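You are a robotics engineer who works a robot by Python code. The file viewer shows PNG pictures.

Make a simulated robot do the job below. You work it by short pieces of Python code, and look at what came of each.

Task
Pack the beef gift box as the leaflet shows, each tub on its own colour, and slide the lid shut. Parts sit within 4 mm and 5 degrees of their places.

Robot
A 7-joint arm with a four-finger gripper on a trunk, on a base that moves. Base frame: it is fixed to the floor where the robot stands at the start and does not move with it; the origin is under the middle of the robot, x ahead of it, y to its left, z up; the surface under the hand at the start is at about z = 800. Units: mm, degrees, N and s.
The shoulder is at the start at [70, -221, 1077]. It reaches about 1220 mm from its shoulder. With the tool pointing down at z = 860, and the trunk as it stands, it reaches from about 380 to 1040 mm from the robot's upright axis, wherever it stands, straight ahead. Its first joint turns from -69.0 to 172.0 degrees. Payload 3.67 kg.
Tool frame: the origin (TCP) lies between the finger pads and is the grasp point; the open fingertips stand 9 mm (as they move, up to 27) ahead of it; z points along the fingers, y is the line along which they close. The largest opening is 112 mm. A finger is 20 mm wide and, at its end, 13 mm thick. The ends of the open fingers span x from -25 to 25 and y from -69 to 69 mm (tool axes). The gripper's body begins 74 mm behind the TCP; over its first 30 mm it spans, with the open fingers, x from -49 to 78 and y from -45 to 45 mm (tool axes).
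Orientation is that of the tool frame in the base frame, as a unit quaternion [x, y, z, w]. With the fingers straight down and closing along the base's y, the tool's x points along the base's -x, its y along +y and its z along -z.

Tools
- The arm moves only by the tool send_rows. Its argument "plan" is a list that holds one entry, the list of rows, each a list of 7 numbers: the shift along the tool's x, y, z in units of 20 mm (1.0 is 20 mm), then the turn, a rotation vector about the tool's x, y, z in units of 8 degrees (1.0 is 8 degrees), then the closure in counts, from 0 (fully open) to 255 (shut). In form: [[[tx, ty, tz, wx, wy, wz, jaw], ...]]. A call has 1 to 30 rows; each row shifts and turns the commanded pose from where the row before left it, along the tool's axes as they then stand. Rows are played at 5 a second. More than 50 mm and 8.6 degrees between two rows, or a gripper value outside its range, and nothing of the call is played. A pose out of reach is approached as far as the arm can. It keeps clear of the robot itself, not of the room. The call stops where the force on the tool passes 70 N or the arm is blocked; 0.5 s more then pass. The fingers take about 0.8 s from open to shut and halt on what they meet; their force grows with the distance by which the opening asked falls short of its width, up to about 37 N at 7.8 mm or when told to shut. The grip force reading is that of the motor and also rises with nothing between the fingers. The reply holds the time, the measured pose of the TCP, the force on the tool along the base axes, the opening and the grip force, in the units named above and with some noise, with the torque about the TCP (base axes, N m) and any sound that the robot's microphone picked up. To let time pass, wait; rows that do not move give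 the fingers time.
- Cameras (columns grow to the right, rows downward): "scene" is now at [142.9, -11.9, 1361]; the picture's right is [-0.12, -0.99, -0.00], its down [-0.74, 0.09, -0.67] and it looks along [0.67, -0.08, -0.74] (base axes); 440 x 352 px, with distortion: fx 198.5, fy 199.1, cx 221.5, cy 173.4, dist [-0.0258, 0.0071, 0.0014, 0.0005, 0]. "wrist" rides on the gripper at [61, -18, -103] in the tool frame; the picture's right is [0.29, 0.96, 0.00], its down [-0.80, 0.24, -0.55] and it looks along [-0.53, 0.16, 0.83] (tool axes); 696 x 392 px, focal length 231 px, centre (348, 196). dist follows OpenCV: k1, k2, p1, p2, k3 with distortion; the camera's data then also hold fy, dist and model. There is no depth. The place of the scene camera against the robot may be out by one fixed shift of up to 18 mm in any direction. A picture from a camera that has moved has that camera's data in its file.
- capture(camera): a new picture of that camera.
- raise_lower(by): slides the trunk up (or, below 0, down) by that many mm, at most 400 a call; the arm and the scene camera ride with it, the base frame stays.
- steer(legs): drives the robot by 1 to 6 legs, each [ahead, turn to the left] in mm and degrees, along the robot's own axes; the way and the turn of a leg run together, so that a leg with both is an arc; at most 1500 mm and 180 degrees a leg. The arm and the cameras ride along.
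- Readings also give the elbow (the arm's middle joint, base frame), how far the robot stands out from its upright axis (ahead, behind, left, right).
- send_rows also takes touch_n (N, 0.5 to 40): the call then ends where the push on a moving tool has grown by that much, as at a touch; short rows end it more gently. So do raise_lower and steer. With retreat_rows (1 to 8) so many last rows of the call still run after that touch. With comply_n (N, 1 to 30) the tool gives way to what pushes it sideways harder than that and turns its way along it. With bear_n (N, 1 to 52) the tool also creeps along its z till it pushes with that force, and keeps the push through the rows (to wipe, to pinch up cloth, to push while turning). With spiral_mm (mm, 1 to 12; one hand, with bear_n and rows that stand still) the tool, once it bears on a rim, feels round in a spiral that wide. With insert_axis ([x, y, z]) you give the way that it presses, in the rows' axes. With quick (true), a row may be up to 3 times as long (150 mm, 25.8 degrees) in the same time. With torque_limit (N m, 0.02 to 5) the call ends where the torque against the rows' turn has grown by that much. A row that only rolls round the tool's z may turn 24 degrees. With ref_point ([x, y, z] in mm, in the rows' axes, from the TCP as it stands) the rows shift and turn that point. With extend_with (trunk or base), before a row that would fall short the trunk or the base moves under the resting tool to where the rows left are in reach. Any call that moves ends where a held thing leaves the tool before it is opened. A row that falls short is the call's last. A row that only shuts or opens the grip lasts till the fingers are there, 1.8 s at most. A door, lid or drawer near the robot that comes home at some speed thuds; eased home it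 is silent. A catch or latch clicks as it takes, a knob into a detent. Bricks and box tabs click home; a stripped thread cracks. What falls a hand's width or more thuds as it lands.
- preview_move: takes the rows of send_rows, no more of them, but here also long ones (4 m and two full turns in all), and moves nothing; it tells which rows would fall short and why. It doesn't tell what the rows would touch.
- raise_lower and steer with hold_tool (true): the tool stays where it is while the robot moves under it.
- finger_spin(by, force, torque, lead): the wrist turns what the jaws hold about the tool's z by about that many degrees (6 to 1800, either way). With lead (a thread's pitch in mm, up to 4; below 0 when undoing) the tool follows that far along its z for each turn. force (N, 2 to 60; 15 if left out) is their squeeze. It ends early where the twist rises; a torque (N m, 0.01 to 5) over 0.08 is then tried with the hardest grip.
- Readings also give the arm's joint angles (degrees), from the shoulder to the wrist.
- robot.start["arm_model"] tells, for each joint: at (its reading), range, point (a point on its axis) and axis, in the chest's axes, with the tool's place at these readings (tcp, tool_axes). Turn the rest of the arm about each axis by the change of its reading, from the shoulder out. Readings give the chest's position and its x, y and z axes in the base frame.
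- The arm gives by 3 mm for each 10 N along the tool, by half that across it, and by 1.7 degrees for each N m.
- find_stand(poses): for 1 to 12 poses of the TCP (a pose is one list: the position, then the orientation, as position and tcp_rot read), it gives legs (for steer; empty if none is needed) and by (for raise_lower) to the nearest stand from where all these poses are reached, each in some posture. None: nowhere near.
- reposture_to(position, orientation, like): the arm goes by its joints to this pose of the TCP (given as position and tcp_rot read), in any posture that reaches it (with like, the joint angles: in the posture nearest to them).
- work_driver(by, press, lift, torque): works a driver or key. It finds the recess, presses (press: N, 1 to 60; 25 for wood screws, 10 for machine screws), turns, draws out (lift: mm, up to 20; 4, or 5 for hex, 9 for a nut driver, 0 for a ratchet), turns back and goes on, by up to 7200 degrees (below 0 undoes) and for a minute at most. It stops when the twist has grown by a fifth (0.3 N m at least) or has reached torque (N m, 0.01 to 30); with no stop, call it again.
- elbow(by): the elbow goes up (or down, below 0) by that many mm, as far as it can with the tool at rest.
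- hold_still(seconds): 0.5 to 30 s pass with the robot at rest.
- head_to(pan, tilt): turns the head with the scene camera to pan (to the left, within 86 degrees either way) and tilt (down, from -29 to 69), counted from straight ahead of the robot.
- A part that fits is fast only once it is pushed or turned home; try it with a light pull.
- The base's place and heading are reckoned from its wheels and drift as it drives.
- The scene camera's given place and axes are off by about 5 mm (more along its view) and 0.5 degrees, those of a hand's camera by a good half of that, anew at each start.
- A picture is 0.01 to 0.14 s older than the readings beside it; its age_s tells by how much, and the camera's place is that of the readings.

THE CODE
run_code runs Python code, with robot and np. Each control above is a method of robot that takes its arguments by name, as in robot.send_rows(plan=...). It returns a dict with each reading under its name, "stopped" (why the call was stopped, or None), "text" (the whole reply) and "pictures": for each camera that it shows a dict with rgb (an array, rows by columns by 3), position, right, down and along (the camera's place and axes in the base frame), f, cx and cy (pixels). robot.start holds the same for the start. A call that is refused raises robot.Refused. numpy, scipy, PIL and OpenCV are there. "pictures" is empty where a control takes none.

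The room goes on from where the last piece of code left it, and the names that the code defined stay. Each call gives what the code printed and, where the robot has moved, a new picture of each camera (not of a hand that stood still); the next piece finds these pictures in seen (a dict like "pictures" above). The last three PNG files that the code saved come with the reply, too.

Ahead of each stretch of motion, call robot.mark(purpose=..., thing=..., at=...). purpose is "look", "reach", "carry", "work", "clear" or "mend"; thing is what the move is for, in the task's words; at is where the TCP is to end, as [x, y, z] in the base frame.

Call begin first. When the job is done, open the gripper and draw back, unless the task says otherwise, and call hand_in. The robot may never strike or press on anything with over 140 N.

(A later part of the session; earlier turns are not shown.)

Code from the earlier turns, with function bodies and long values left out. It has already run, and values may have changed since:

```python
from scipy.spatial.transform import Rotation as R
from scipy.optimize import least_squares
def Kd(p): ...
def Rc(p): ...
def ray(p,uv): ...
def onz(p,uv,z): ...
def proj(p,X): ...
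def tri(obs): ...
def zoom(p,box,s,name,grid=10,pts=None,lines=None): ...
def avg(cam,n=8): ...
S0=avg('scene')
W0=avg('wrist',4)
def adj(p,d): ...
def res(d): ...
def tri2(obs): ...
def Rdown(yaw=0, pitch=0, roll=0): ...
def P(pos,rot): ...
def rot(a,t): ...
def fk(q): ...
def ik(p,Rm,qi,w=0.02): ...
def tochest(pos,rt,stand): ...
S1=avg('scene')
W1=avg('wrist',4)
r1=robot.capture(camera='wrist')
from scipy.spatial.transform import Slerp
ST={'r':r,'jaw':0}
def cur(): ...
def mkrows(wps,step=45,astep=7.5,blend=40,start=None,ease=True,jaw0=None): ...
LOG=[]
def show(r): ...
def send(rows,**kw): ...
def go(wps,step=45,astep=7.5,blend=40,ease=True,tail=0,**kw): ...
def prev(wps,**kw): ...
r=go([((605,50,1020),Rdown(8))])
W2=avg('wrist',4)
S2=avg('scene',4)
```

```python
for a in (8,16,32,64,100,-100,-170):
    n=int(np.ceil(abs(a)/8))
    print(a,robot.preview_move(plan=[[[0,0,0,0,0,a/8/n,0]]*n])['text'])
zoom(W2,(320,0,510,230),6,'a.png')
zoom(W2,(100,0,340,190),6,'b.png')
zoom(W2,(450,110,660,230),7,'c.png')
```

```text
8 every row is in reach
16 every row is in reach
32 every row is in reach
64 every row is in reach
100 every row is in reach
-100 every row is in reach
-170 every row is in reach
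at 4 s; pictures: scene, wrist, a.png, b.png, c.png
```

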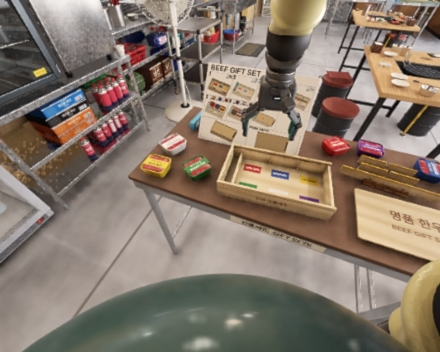

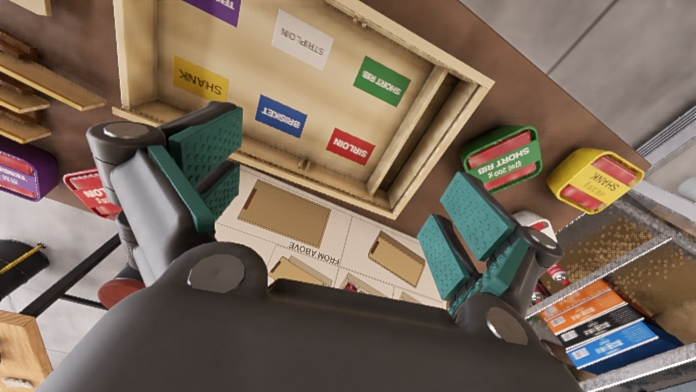

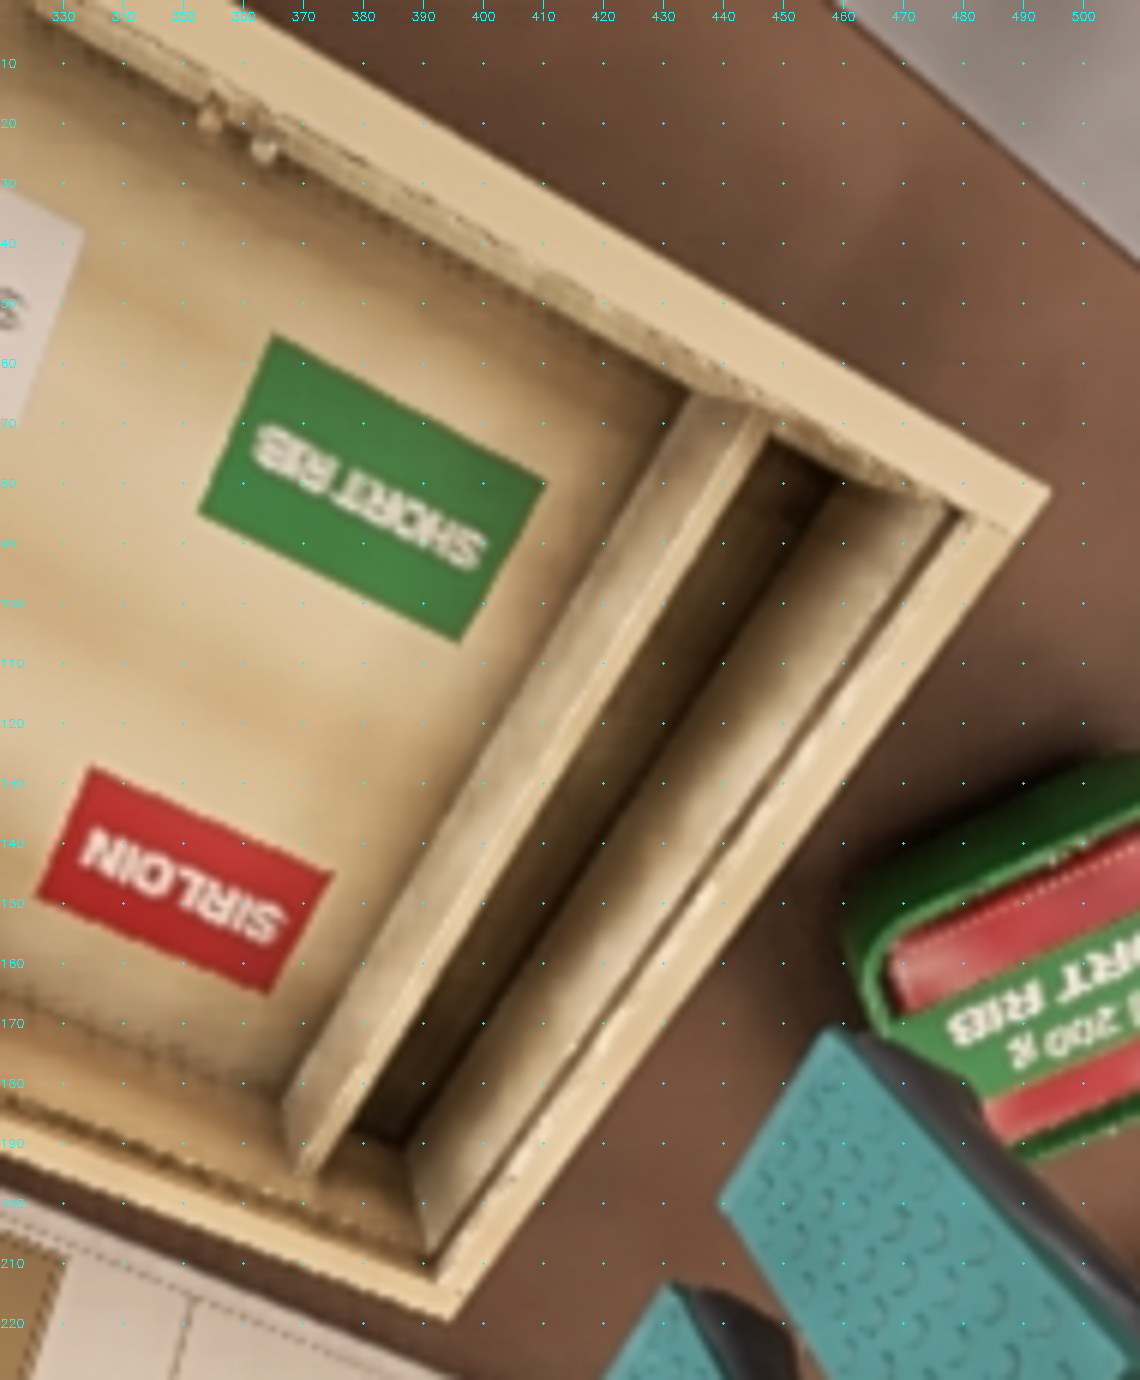

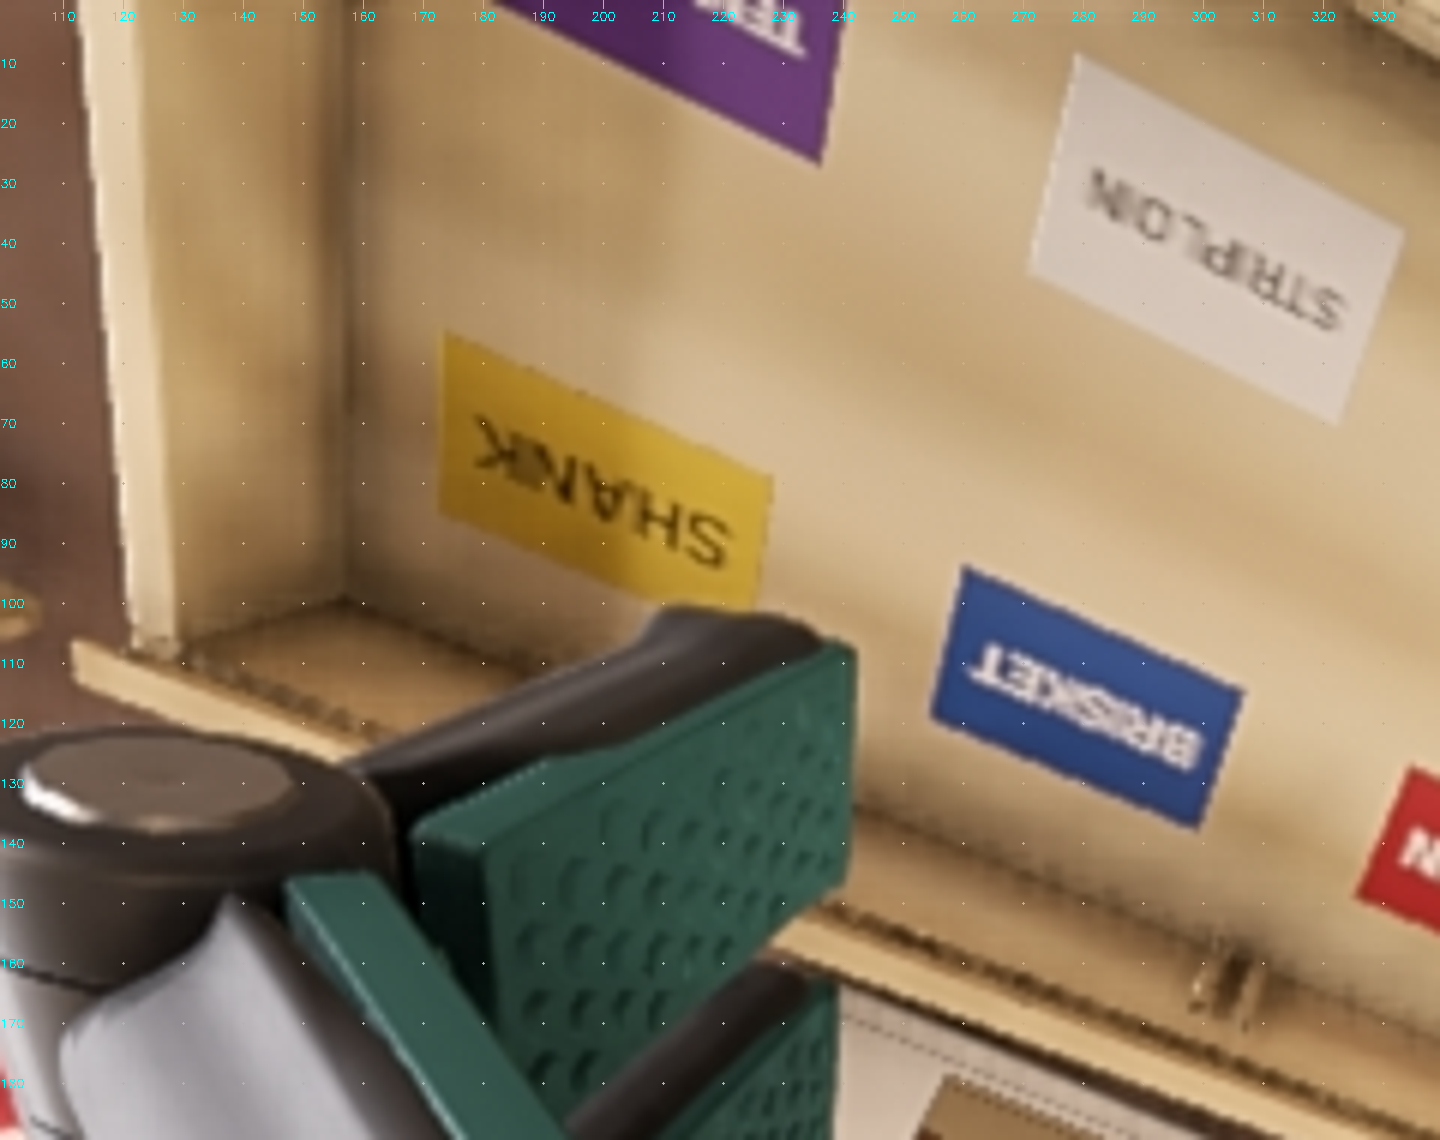

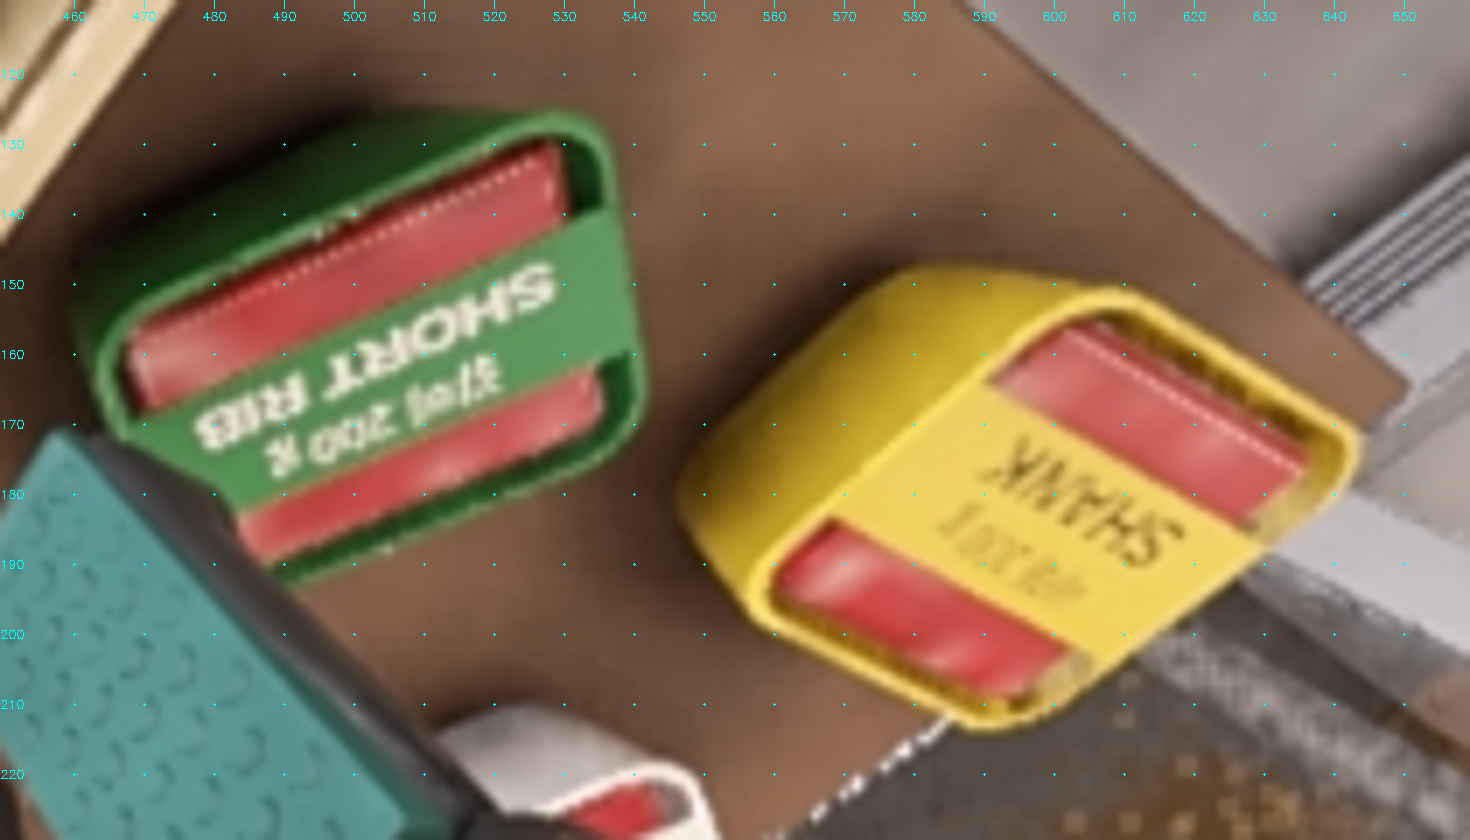

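```python
OB={}
def ob(name,**kw):
    OB.setdefault(name,{}).update(kw)
ob('pur_NR',W1=(453.7,51.3),W0=(534,163.3));ob('pur_NL',W1=(477.5,82.3),W0=(549.5,167.7));ob('pur_FL',W1=(458.4,100.6),W2=(236.3,27.3),W0=(536.3,183.5));ob('pur_FR',W1=(434,71.6))
ob('wh_NR',W1=(490.8,99.8),W2=(278.9,8.2),W0=(565.7,173.3));ob('wh_NL',W1=(510.6,125.8),W2=(333.7,38),W0=(592,182));ob('wh_FL',W1=(492,141.2),W2=(322.6,70.3),W0=(578.3,196));ob('wh_FR',W1=(472,116.7),W2=(271,44.5),W0=(552.3,188.3))
ob('gr_NR',W1=(522.2,140.6),W2=(364.8,54.8),W0=(608.5,186.4));ob('gr_NL',W1=(538.4,161.5),W2=(410.7,79.8),W0=(632.3,193.8));ob('gr_FL',W1=(520.5,174.2),W2=(396,106.8),W0=(617,207.3));ob('gr_FR',W1=(504,154.4),W2=(352.3,85),W0=(594.3,201))
ob('ye_NR',W1=(405.6,102),W2=(173.4,54));ob('ye_NL',W1=(429.6,127.4),W2=(228.3,78.8),W0=(516.6,206));ob('ye_FL',W1=(414.2,142.6));ob('ye_FR',W2=(172.6,84.8))
ob('bl_NR',W1=(443.8,142.2),W2=(260,93.5),W0=(532.5,210.6));ob('bl_NL',W1=(463.8,163),W2=(306.8,114.5),W0=(556.3,216.8));ob('bl_FL',W1=(448.5,175.5),W2=(299.3,137.8),W0=(544.5,228.3));ob('bl_FR',W1=(428.2,155.8),W2=(254.4,119))
ob('re_NR',W2=(334.6,126.8),W0=(571,221.2));ob('re_NL',W2=(375.2,144.8),W0=(593.5,226.8));ob('re_FL',W2=(364.2,165.5),W0=(581,238.2));ob('re_FR',W2=(325.2,148.8),W0=(560,232.2))
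ob('rim_NL',W1=(599.3,184.2),W2=(494.7,81.2));ob('rim_FL',W2=(394.6,219.8),W0=(613.5,273.4));ob('rim_FR',W1=(368,137.3),W2=(111.8,112.8));ob('rim_FR_in',W1=(371,133.5),W2=(111.3,106.3))
ob('part_N',W1=(571,166.5),W2=(446,69));ob('floor_FR',W2=(156.5,99.3))
PIC={'W0':W0,'W1':W1,'W2':W2}
for k,o in OB.items():
    oo={a:b for a,b in o.items() if a!='W0'}
    s=''
    if len(oo)>1:
        X,e=tri([(PIC[a],b) for a,b in oo.items()]);s+=f'{X.round(1)} {np.ravel(e)}'
    if len(o)>1 and 'W0' in o:
        X,e=tri([(PIC[a],b) for a,b in o.items()]);s+=f'  | all {X.round(1)} {np.ravel(e)}'
    print(k,s)
```

```text
pur_NR   | all [ 550.9 -163.7  831.3] [ 5.8 -1.5 -4.9  1.6]
pur_NL   | all [550.4 -96.7 804.9] [ 0.2 -0.  -0.2  0. ]
pur_FL [586.5 -97.3 807.1] [-0.1  0.1 -0.  -0.2]  | all [586.4 -97.3 806.8] [-0.1  0.   0.1 -0.3 -0.   0.1]
pur_FR 
wh_NR [550.9 -58.7 806.8] [ 0.1 -0.1  0.   0.2]  | all [550.8 -58.7 806.5] [ 0.  -0.2  0.1  0.2  0.1  0.1]
wh_NL [550.8   4.9 807.6] [ 0.2 -0.2 -0.   0.4]  | all [551.    4.8 807.8] [ 0.1 -0.1 -0.2  0.5  0.1 -0.1]
wh_FL [586.2   5.3 808.3] [ 0.2 -0.3 -0.   0.5]  | all [586.    5.4 808.2] [ 0.3 -0.4  0.1  0.4 -0.2  0.2]
wh_FR [586.2 -58.2 807.1] [-0.   0.  -0.  -0.1]  | all [586.2 -58.2 806.9] [-0.1 -0.   0.1 -0.1  0.   0.1]
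gr_NR [550.6  44.1 809.2] [ 0.2 -0.3 -0.1  0.5]  | all [550.3  44.4 808.5] [ 0.2 -0.5  0.3  0.2 -0.2  0.3]
gr_NL [550.2 107.2 808.4] [ 0.1 -0.1 -0.1  0.3]  | all [549.9 107.5 808. ] [ 0.1 -0.2  0.2  0.1 -0.2  0.2]
gr_FL [585.1 107.4 808.9] [ 0.2 -0.2 -0.1  0.4]  | all [585.  107.5 808.6] [ 0.2 -0.3  0.   0.3 -0.1  0.1]
gr_FR [585.4  44.6 809.1] [ 0.1 -0.1 -0.   0.3]  | all [585.4  44.4 810.1] [ 0.4 -0.  -0.1  0.3 -0.2 -0.1]
ye_NR [ 643.8 -160.2  806.3] [ 0.1 -0.1  0.1  0.2]
ye_NL [643.9 -97.3 806.3] [ 0.1 -0.3  0.   0.4]  | all [644.  -97.4 806.4] [ 0.1 -0.2 -0.   0.5  0.  -0.1]
ye_FL 
ye_FR 
bl_NR [643.8 -57.5 807.7] [ 0.1 -0.3  0.   0.4]  | all [643.9 -57.6 807.7] [ 0.1 -0.2 -0.   0.5  0.1 -0.1]
bl_NL [643.6   5.  807.3] [ 0.1 -0.3 -0.   0.4]  | all [643.5   5.  807.3] [ 0.2 -0.3  0.   0.4 -0.1  0. ]
bl_FL [678.6   5.9 806.9] [ 0.1 -0.3  0.   0.4]  | all [678.6   5.9 806.7] [ 0.  -0.3  0.   0.4  0.1  0. ]
bl_FR [678.7 -57.3 807.3] [ 0.1 -0.2  0.   0.3]
re_NR   | all [643.2  44.8 808.1] [-0.2  0.5  0.2 -0.3]
re_NL   | all [642.3 107.7 807.5] [-0.1  0.2  0.1 -0.1]
re_FL   | all [677.9 108.  808.4] [-0.2  0.3  0.1 -0.2]
re_FR   | all [676.8  44.8 809.6] [ 0. -0. -0.  0.]
rim_NL [515.8 167.6 868.5] [ 0.2 -0.2 -0.1  0.4]
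rim_FL   | all [710.9 169.5 868.9] [-0.2  0.4  0.1 -0.3]
rim_FR [ 713.4 -183.9  866.6] [ 0.3 -0.8  0.3  1.3]
rim_FR_in [ 706.4 -184.3  865.9] [ 0.3 -0.9  0.3  1.3]
part_N [525.2 126.8 841.6] [ 0.1 -0.1 -0.1  0.2]
floor_FR
at 4 s; pictures: none, as the robot has not moved
```

```python
del OB['pur_NR']['W0']
robot.mark(purpose="reach",thing="ice pack",at=[790,440,990])
r=go([((790,440,990),Rdown(0))])
W3=avg('wrist',4);S3=avg('scene',4)
zoom(W3,(0,0,696,392),2,'a.png',grid=0)
zoom(S3,(150,20,290,160),7,'b.png',grid=0)
```

```text
t 7.3 pos [786.7 437.9 990.9] rpy [0.11 0.11 0.  ] F [-0.5, -0.1, 0.9] T [0.02, -0.03, -0.04] w 112.0 ff 0.0 q [130.6, -14.2, 14.5, 63.5, -2.1, -65.6, 45.1] stop None
    ["joints allow a turn about the tool's z of: [30.0, -240.0]"]
at 7 s; pictures: scene, wrist, a.png, b.png
```

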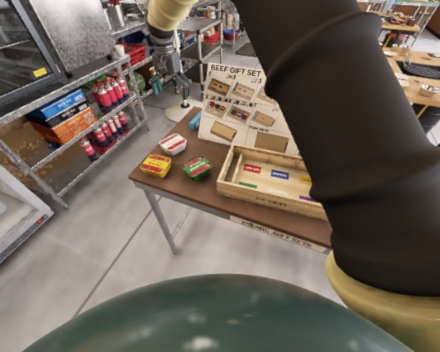

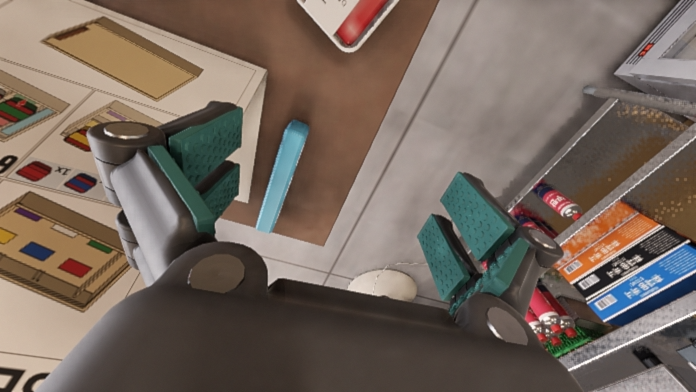

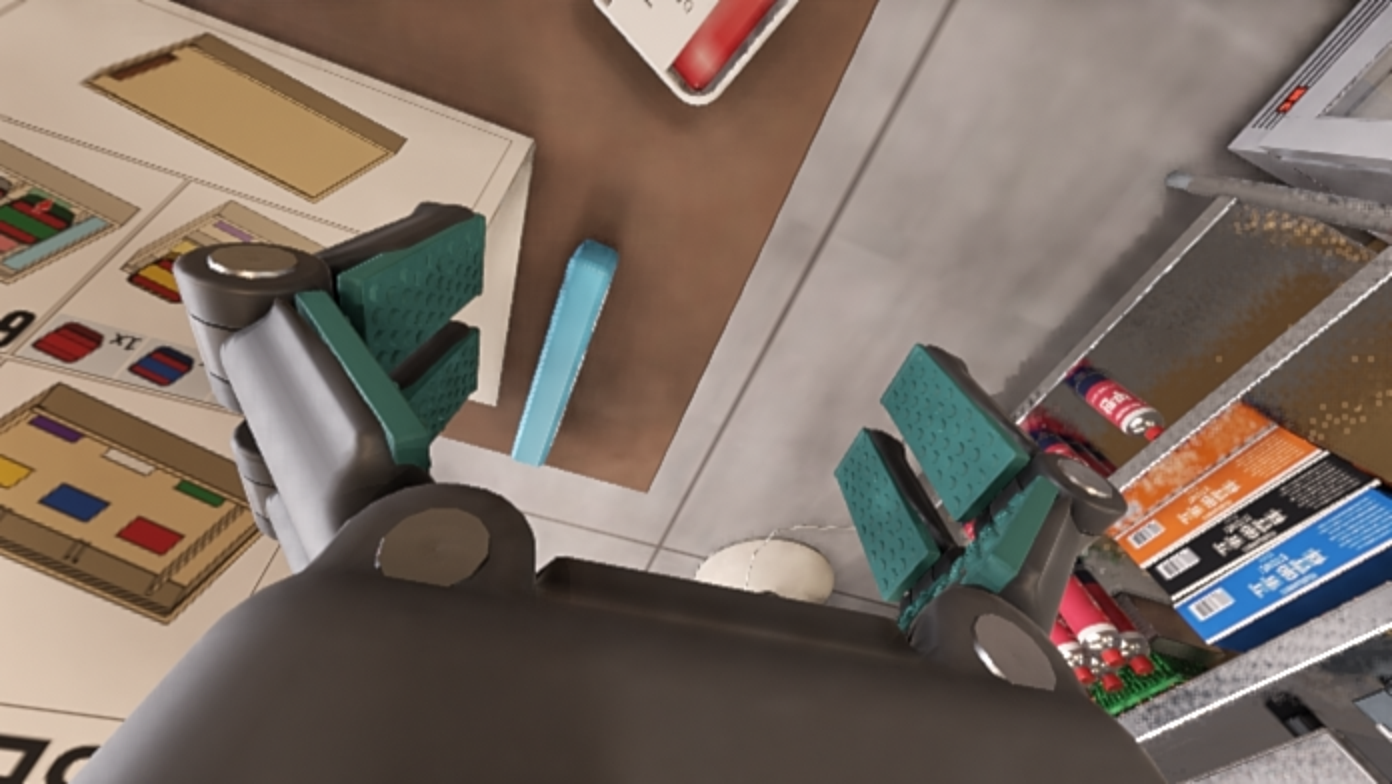

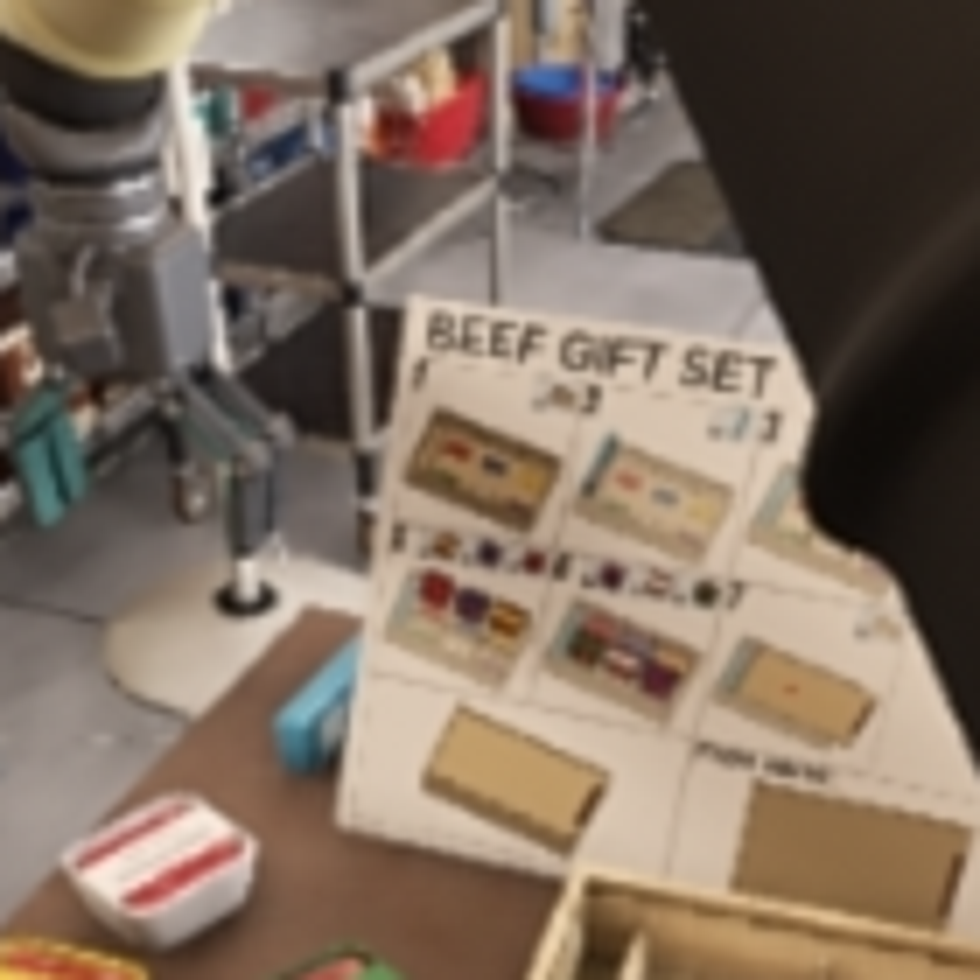

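```python
print({a:b for a,b in W3.items() if a!='rgb'})
print(r['pictures'].keys(), r['pictures'] and {a:b for a,b in r['pictures']['wrist'].items() if a!='rgb'})
zoom(W3,(200,50,350,260),6,'a.png')
zoom(S1,(175,95,225,145),18,'b.png',grid=5)
zoom(S0,(85,115,125,160),20,'c.png',grid=5)
```

```text
{'position': array([ 725.8,  419.1, 1095.4]), 'right': array([-0.2916,  0.9565,  0.0033]), 'down': array([0.7974, 0.2413, 0.5532]), 'along': array([ 0.5283,  0.1639, -0.8331]), 'f': 230.9, 'cx': 348.0, 'cy': 196.0, 'age_s': 0.12}
dict_keys([]) {}
at 7 s; pictures: a.png, b.png, c.png
```

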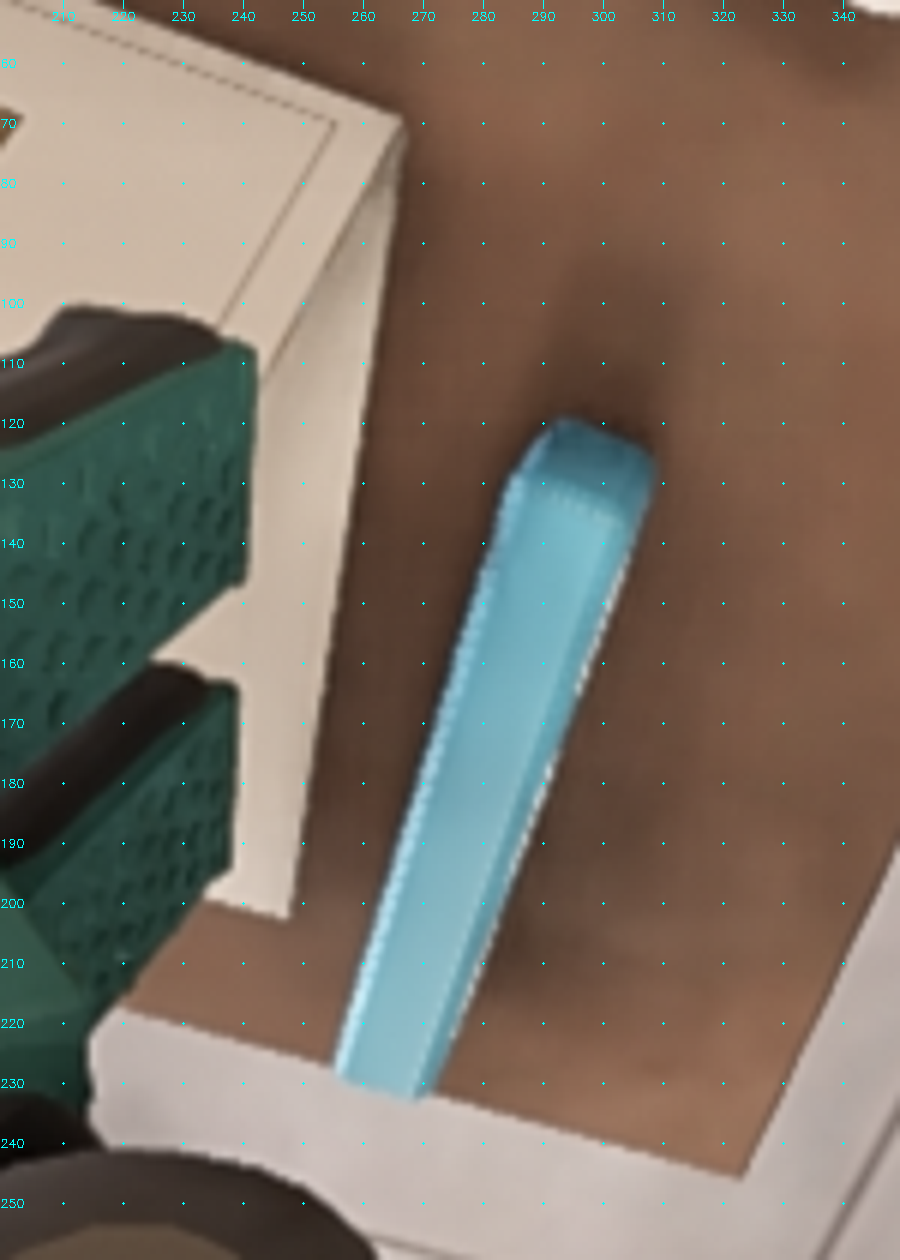

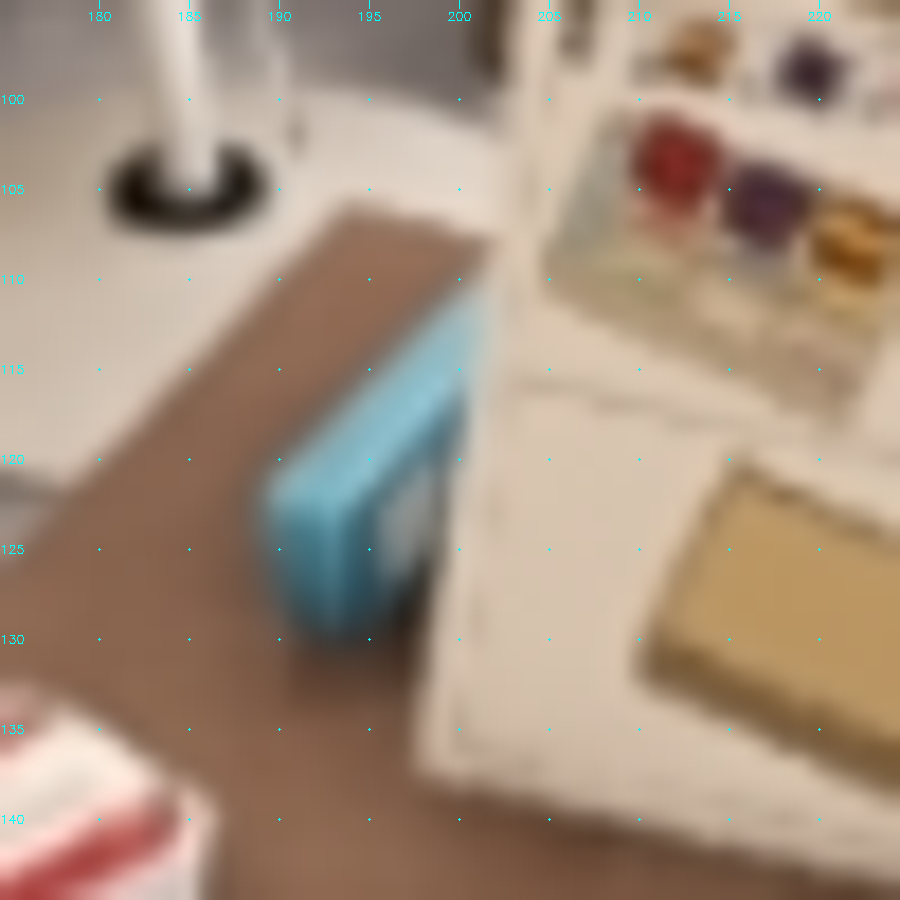

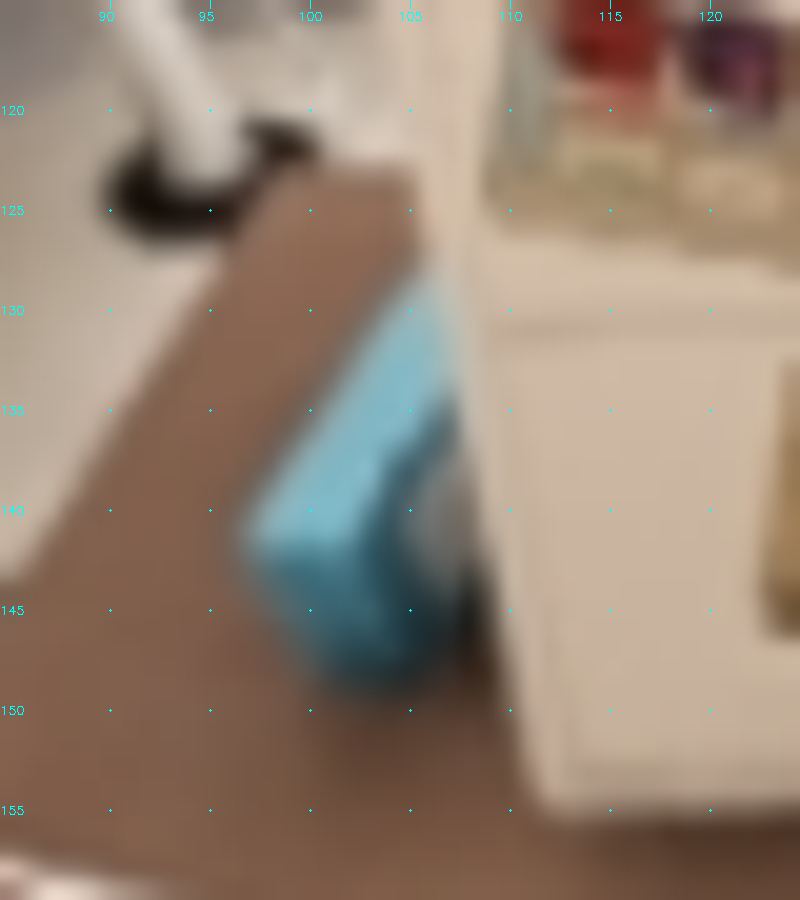

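```python
PIC.update(W3=W3,S0=S0,S1=S1)
ob('leaf_BL',W3=(266.6,69),S1=(197.7,137.2),S0=(111.5,155.3),W0=(620.3,282))
ob('table_FL',W3=(323,246),S1=(193.3,105.6),S0=(98.6,122.6))
ob('table_NL',W2=(651,164.3),S1=(127.7,176.3),S0=(35,223.5))
ob('re_NL',S0=(168.4,173.8),S1=(242.7,169.9));ob('re_NR',S0=(185.4,172.2),S1=(260,173));ob('re_FR',S0=(185.6,165.6),S1=(261,166));ob('re_FL',S0=(168.5,167.3),S1=(244.4,162.9))
ob('bl_NL',S0=(196.4,171.4),S1=(270.5,175.6));ob('bl_NR',S0=(213.2,169.5),S1=(288.3,179.2));ob('bl_FL',S0=(196,164.5),S1=(271.1,168.5));ob('bl_FR',S0=(212.5,162.9),S1=(288.3,171.9))
ob('gr_FL',S0=(167.6,186.6),S1=(239,181));ob('gr_FR',S0=(186,184.6),S1=(256.8,184.9));ob('pur_FL',S0=(226.6,180.6),S1=(298.7,194.5));ob('pur_FR',S0=(244.2,178.7),S1=(318.3,198.9))
ob('rim_NL',S0=(141.6,194.3),S1=(216.1,180.8));ob('rim_FL',S0=(148.8,151),S1=(232,143.3))
ob('long_L',W1=(332,123.2),S0=(255,142));ob('sh1_L',W1=(282.6,110),W0=(407,239.5),S0=(268.7,135.6));ob('sh2_L',W1=(263.6,128.5),W0=(395.3,252.5),S0=(267.3,129));ob('sh2_R',W1=(149.3,15.6),W0=(319.3,225.3),S0=(310.3,130))
ob('sh1_R',W0=(328.6,210),S0=(312.8,136.8));ob('long_R',W0=(307.5,179.3),S0=(331.5,144))
def camadj(p,d):
    M=Rc(p);q=dict(p);q['position']=np.array(p['position'])+M@d[:3]
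    M=M@R.from_rotvec(np.radians(d[3:6])).as_matrix();q['right'],q['down'],q['along']=M.T
    return q
def worldadj(p,d):
    H=R.from_euler('z',d[2],degrees=True).as_matrix();q=dict(p);q['position']=H@p['position']+[d[0],d[1],0]
    q['right'],q['down'],q['along']=(H@Rc(p)).T;return q
CAL={'x':np.zeros(15)}
def cal(name,x=None,p=None):
    x=CAL['x'] if x is None else x
    q=camadj(PIC[name] if p is None else p,x[:6] if name[0]=='W' else x[6:12])
    if name[1:]=='0': q=worldadj(q,x[12:15])
    return q
def ba(zprior={},verbose=True):
    names=[k for k,o in OB.items() if len(o)>1]
    def rs(x,out=None):
        C={n:cal(n,x) for n in PIC};r=[]
        for k in names:
            o=OB[k];X,e=tri2([(C[a],b) for a,b in o.items()])
            r+=list(np.ravel(e)/.4)
            if k in zprior: r.append((X[2]-zprior[k][0])/zprior[k][1])
            if out is not None: out[k]=(X,e)
        r+=list(x[:3]/2)+list(x[3:6]/.25)+list(x[6:9]/10)+list(x[9:12]/.5)+list(x[12:14]/3)+[x[14]/.4]
        return np.array(r)
    o=least_squares(rs,CAL['x'],loss='soft_l1',f_scale=2,diff_step=None,x_scale=[2]*3+[.25]*3+[10]*3+[.5]*3+[3,3,.4]);CAL['x']=o.x;out={};rs(o.x,out)
    print('cal',o.x.round(2),'cost',round(o.cost,1),len(o.fun)); print('sd',np.sqrt(np.diag(np.linalg.inv(o.jac.T@o.jac))).round(2))
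    if verbose:
        for k,(X,e) in out.items(): print(k,X.round(1),np.abs(e).max().round(1))
    return out
out=ba()
```

```text
cal [ 1.36 -0.09 -0.71  0.07 -0.16 -0.26 11.66 13.45  7.1  -0.13  0.32  0.18
  1.54 -0.79  0.1 ] cost 41.5 249
sd [1.64 1.82 1.93 0.17 0.08 0.1  2.83 2.91 2.44 0.2  0.16 0.08 1.01 1.53
 0.07]
pur_NL [550.  -98.3 804.7] 0.0
pur_FL [585.8 -98.6 805.9] 0.8
pur_FR [ 585.9 -162.2  806.3] 0.2
wh_NR [550.3 -59.8 805.5] 0.2
wh_NL [550.2   4.1 806.1] 0.3
wh_FL [585.3   4.8 806.6] 0.2
wh_FR [585.6 -59.2 805.9] 0.4
gr_NR [549.4  43.9 806.4] 0.3
gr_NL [548.9 107.6 805.2] 0.1
gr_FL [584.  107.6 805.8] 0.2
gr_FR [584.3  44.1 807.3] 0.4
ye_NR [ 643.5 -161.2  806.7] 0.1
ye_NL [643.6 -98.3 805.9] 0.1
bl_NR [643.4 -58.4 806.9] 0.3
bl_NL [643.    4.6 805.7] 0.2
bl_FL [678.4   5.7 805.7] 0.3
bl_FR [678.5 -57.6 807. ] 0.3
re_NR [642.8  44.3 806.7] 0.4
re_NL [641.9 107.5 805.6] 0.4
re_FL [677.9 109.  805.5] 0.2
re_FR [676.7  44.8 808. ] 0.4
rim_NL [514.1 168.8 865.4] 0.2
rim_FL [710.1 170.3 865.4] 0.9
rim_FR [ 713.1 -184.5  867.5] 0.7
rim_FR_in [ 706.1 -184.9  866.7] 0.8
part_N [523.7 127.4 838.6] 0.1
leaf_BL [774.  340.9 806.4] 0.4
table_FL [1027.1  465.7  802. ] 0.3
table_NL [492.6 506.3 799.4] 0.6
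long_L [ 739.5 -235.1  842.6] 0.3
sh1_L [ 772.5 -302.1  842.7] 1.1
sh2_L [ 817.1 -309.5  842.6] 0.9
sh2_R [ 786.7 -489.7  843.9] 0.8
sh1_R [ 744.1 -481.7  842.3] 0.0
long_R [ 688.1 -534.6  844.1] 0.4
at 7 s; pictures: none, as the robot has not moved
```

```python
w3=cal('W3');s1=cal('S1');s0=cal('S0')
print('near top mid',tri([(w3,(296.5,133)),(s1,(191.2,122.2)),(s0,(99.7,141.7))]))
for z in (840,845,850):
    print(z,onz(w3,[(284,128.5),(305.5,137),(255.4,228),(271.5,231.5),(296.5,133),(263,231.6)],z).round(1).tolist())
print('near bottom',onz(w3,[(293,119),(308,125)],802).round(1))
print('wing',onz(w3,[(266.6,72),(247.8,202.5)],800).round(1))
# leaflet's left edge: intersect planes
def plane(p,a,b):
    v=ray(p,[a,b]);n=np.cross(v[0],v[1]);n/=np.linalg.norm(n);return n,n@p['position']
n,d=plane(w3,(266.6,69),(242.7,113))
for p,uv in((s1,(208.3,61.3)),(s0,(95.3,72.6))):
    v=ray(p,[uv])[0];t=(d-n@p['position'])/(n@v);print('leaf TL',(p['position']+t*v).round(1))
print(tri([(s1,(208.3,61.3)),(s0,(95.3,72.6))]))
print('leaf bottom',onz(w3,[(266.6,69),(213,50)],806).round(1))
s3=cal('S1',p=S3);pc,rc=cur()
pts=[pc+rc.apply(v) for v in [(0,0,0),(0,56,9),(0,-56,9),(61,-18,-103),(0,45,-74),(0,-45,-74),(0,45,-104),(0,-45,-104),(0,45,-140),(0,-45,-140),(0,0,-168),(0,50,-222),(0,-50,-222),(0,0,-222)]]
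zoom(S3,(135,0,215,110),10,'a.png',grid=0,pts=proj(s3,pts))
s2=cal('S1',p=S2);pc=np.array([606.5,50.1,1020.1]);rc=Rdown(7.9)
pts=[pc+rc.apply(v) for v in [(0,0,0),(0,56,9),(0,-56,9),(61,-18,-103),(0,45,-74),(0,-45,-74),(0,45,-104),(0,-45,-104),(0,45,-140),(0,-45,-140),(0,0,-168),(0,50,-222),(0,-50,-222),(0,0,-222)]]
zoom(S2,(225,0,335,150),8,'b.png',grid=0,pts=proj(s2,pts))
```

```text
near top mid (array([823.94101474, 388.16994526, 840.19788522]), [array([-1.1,  0.7]), array([-0. ,  0.2]), array([-0.3,  0.1])])
840 [[821.9, 375.0, 840.0], [824.4, 399.8, 840.0], [980.9, 356.6, 840.0], [980.8, 379.9, 840.0], [822.8, 389.2, 840.0], [984.7, 367.9, 840.0]]
845 [[820.0, 375.9, 845.0], [822.5, 400.2, 845.0], [975.9, 357.8, 845.0], [975.8, 380.7, 845.0], [820.9, 389.8, 845.0], [979.7, 368.9, 845.0]]
850 [[818.1, 376.8, 850.0], [820.5, 400.6, 850.0], [970.9, 359.1, 850.0], [970.8, 381.5, 850.0], [819.0, 390.5, 850.0], [974.6, 370.0, 850.0]]
near bottom [[821.  377.3 802. ]
 [822.9 396.8 802. ]]
wing [[778.4 339.6 800. ]
 [970.5 330.9 800. ]]
leaf TL [ 927.1  332.4 1066.2]
leaf TL [ 926.5  332.9 1067.5]
(array([ 915.73846458,  328.12185174, 1070.76116148]), [array([ 0. , -0.2]), array([0. , 0.2])])
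leaf bottom [[774.3 340.9 806. ]
 [773.1 284.5 806. ]]
at 7 s; pictures: a.png, b.png
```

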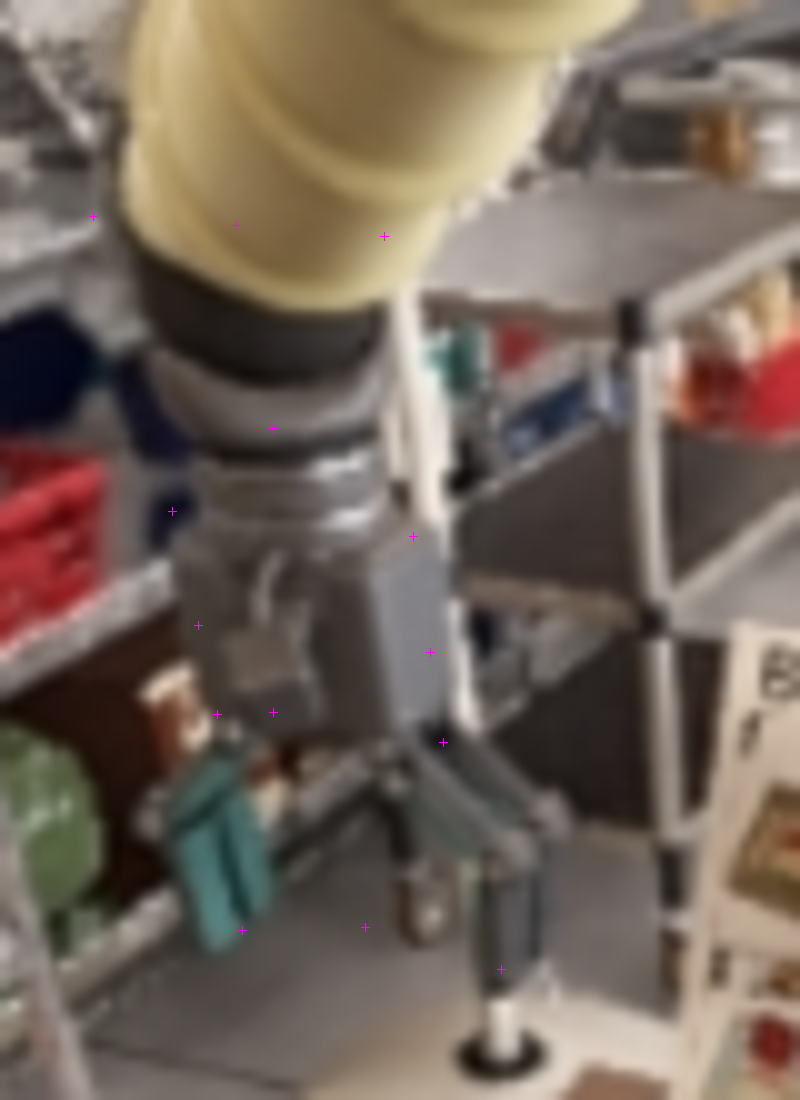

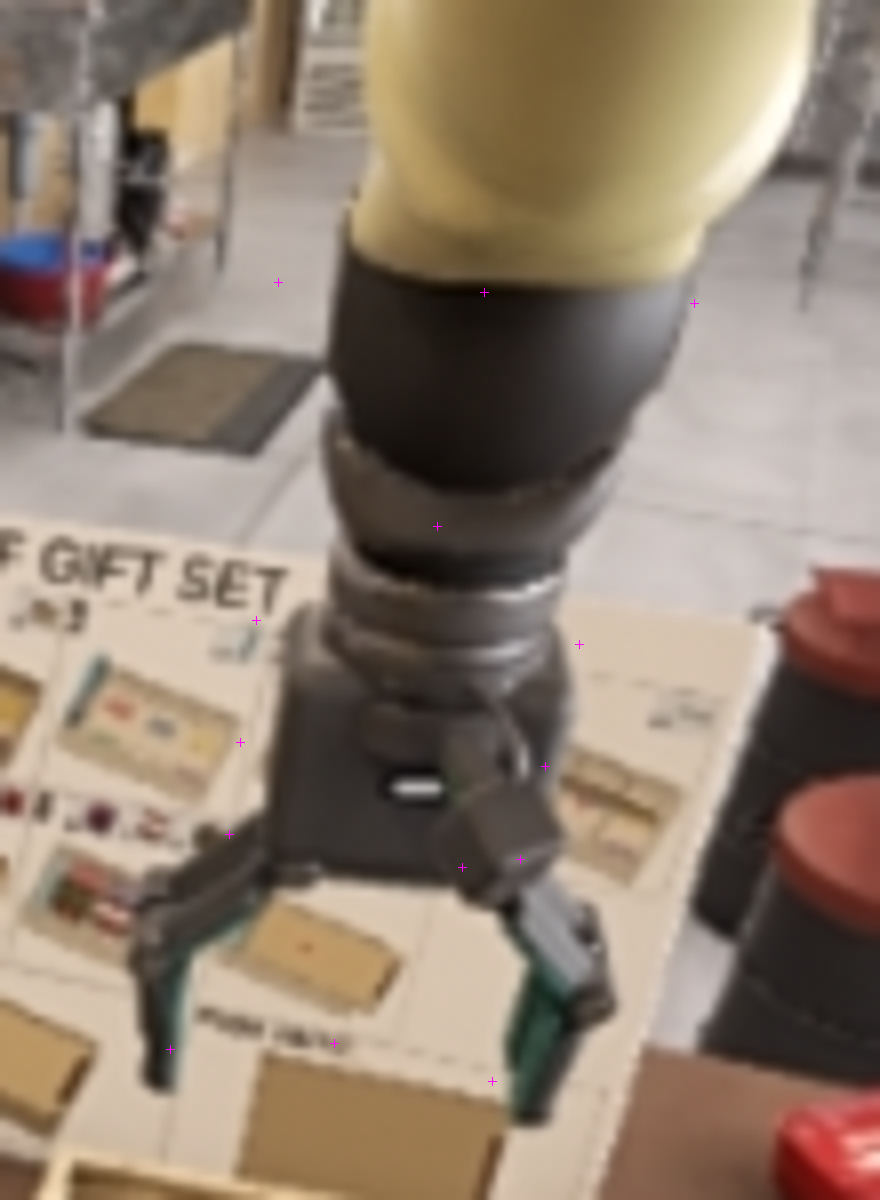

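```python
def toolcam(p,pose):
    pc,rc=pose;q=dict(p);q['position']=rc.inv().apply(p['position']-pc);M=rc.inv().as_matrix()@Rc(p);q['right'],q['down'],q['along']=M.T;return q
for nm,pose in (('W3',cur()),('W2',(np.array(LOG[0]['position']),R.from_quat(LOG[0]['tcp_rot']))),('W0',(np.array(robot.start['position']),R.from_quat(robot.start['tcp_rot'])))):
    t=toolcam(PIC[nm],pose);print(nm,t['position'].round(1),Rc(t).T.round(3).tolist())
TCn=toolcam(W0,(np.array(robot.start['position']),R.from_quat(robot.start['tcp_rot'])))
def onplane(p,uv,n,d):
    v=ray(p,uv);n=np.array(n,float);return p['position']+v*((d-n@p['position'])/(v@n))[:,None]
for t in (TCn,camadj(TCn,CAL['x'][:6])):
    print(onplane(t,[(242.3,107),(240.3,147),(239,163.5),(238,194)],(0,1,0),-56).round(1).tolist())
    print(onplane(t,[(459,171.5),(439.3,200),(431.3,213.3),(416,236.3)],(0,1,0),56).round(1).tolist())
w2=cal('W2');w1=cal('W1')
print('partition base',onz(w2,[(435,65),(366.3,184)],806).round(1).tolist())
print('left wall base',onz(w2,[(459,77.5),(386.7,191)],806).round(1).tolist())
for z in (836,840,844): print('partition top',z,onz(w2,[(444.5,68.5),(448,71),(368.7,194.5),(372.3,195.5)],z).round(1).tolist())
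print('rim',onz(w2,[(494.7,81.2),(482,85.5),(394.6,219.8),(391.5,213.5),(324,0),(356,0)],866).round(1).tolist())
zoom(W2,(420,50,500,120),14,'a.png',grid=5)
zoom(W2,(350,160,420,225),14,'b.png',grid=5)
zoom(W1,(490,140,605,230),11,'c.png',grid=5)
```

```text
W3 [  61.1  -18.6 -104.4] [[0.292, 0.957, -0.001], [-0.796, 0.242, -0.554], [-0.53, 0.162, 0.832]]
W2 [  62.3  -19.7 -103.5] [[0.29, 0.957, -0.0], [-0.797, 0.241, -0.554], [-0.53, 0.161, 0.833]]
W0 [  62.   -19.1 -104.1] [[0.286, 0.958, -0.001], [-0.798, 0.237, -0.553], [-0.53, 0.159, 0.833]]
[[26.9, -56.0, 0.0], [8.2, -56.0, -0.3], [-0.4, -56.0, -1.1], [-19.2, -56.0, -0.8]]
[[23.2, 56.0, 8.4], [2.4, 56.0, 9.9], [-7.9, 56.0, 9.6], [-29.0, 56.0, 10.4]]
[[27.0, -56.0, 1.3], [7.8, -56.0, 1.1], [-1.0, -56.0, 0.3], [-20.3, -56.0, 0.8]]
[[24.5, 56.0, 7.2], [3.9, 56.0, 8.6], [-6.2, 56.0, 8.2], [-27.0, 56.0, 9.0]]
partition base [[523.3, 124.7, 806.0], [705.2, 126.4, 806.0]]
left wall base [[521.9, 159.6, 806.0], [702.8, 162.4, 806.0]]
partition top 836 [[523.9, 126.6, 836.0], [524.2, 131.6, 836.0], [704.8, 128.2, 836.0], [704.1, 133.9, 836.0]]
partition top 840 [[524.2, 125.2, 840.0], [524.5, 130.1, 840.0], [702.6, 126.8, 840.0], [701.9, 132.4, 840.0]]
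partition top 844 [[524.5, 123.8, 844.0], [524.8, 128.6, 844.0], [700.4, 125.3, 844.0], [699.7, 130.9, 844.0]]
rim [[514.1, 168.5, 866.0], [522.5, 159.8, 866.0], [710.9, 171.1, 866.0], [703.0, 161.2, 866.0], [527.9, -10.3, 866.0], [516.3, 14.7, 866.0]]
at 7 s; pictures: a.png, b.png, c.png
```

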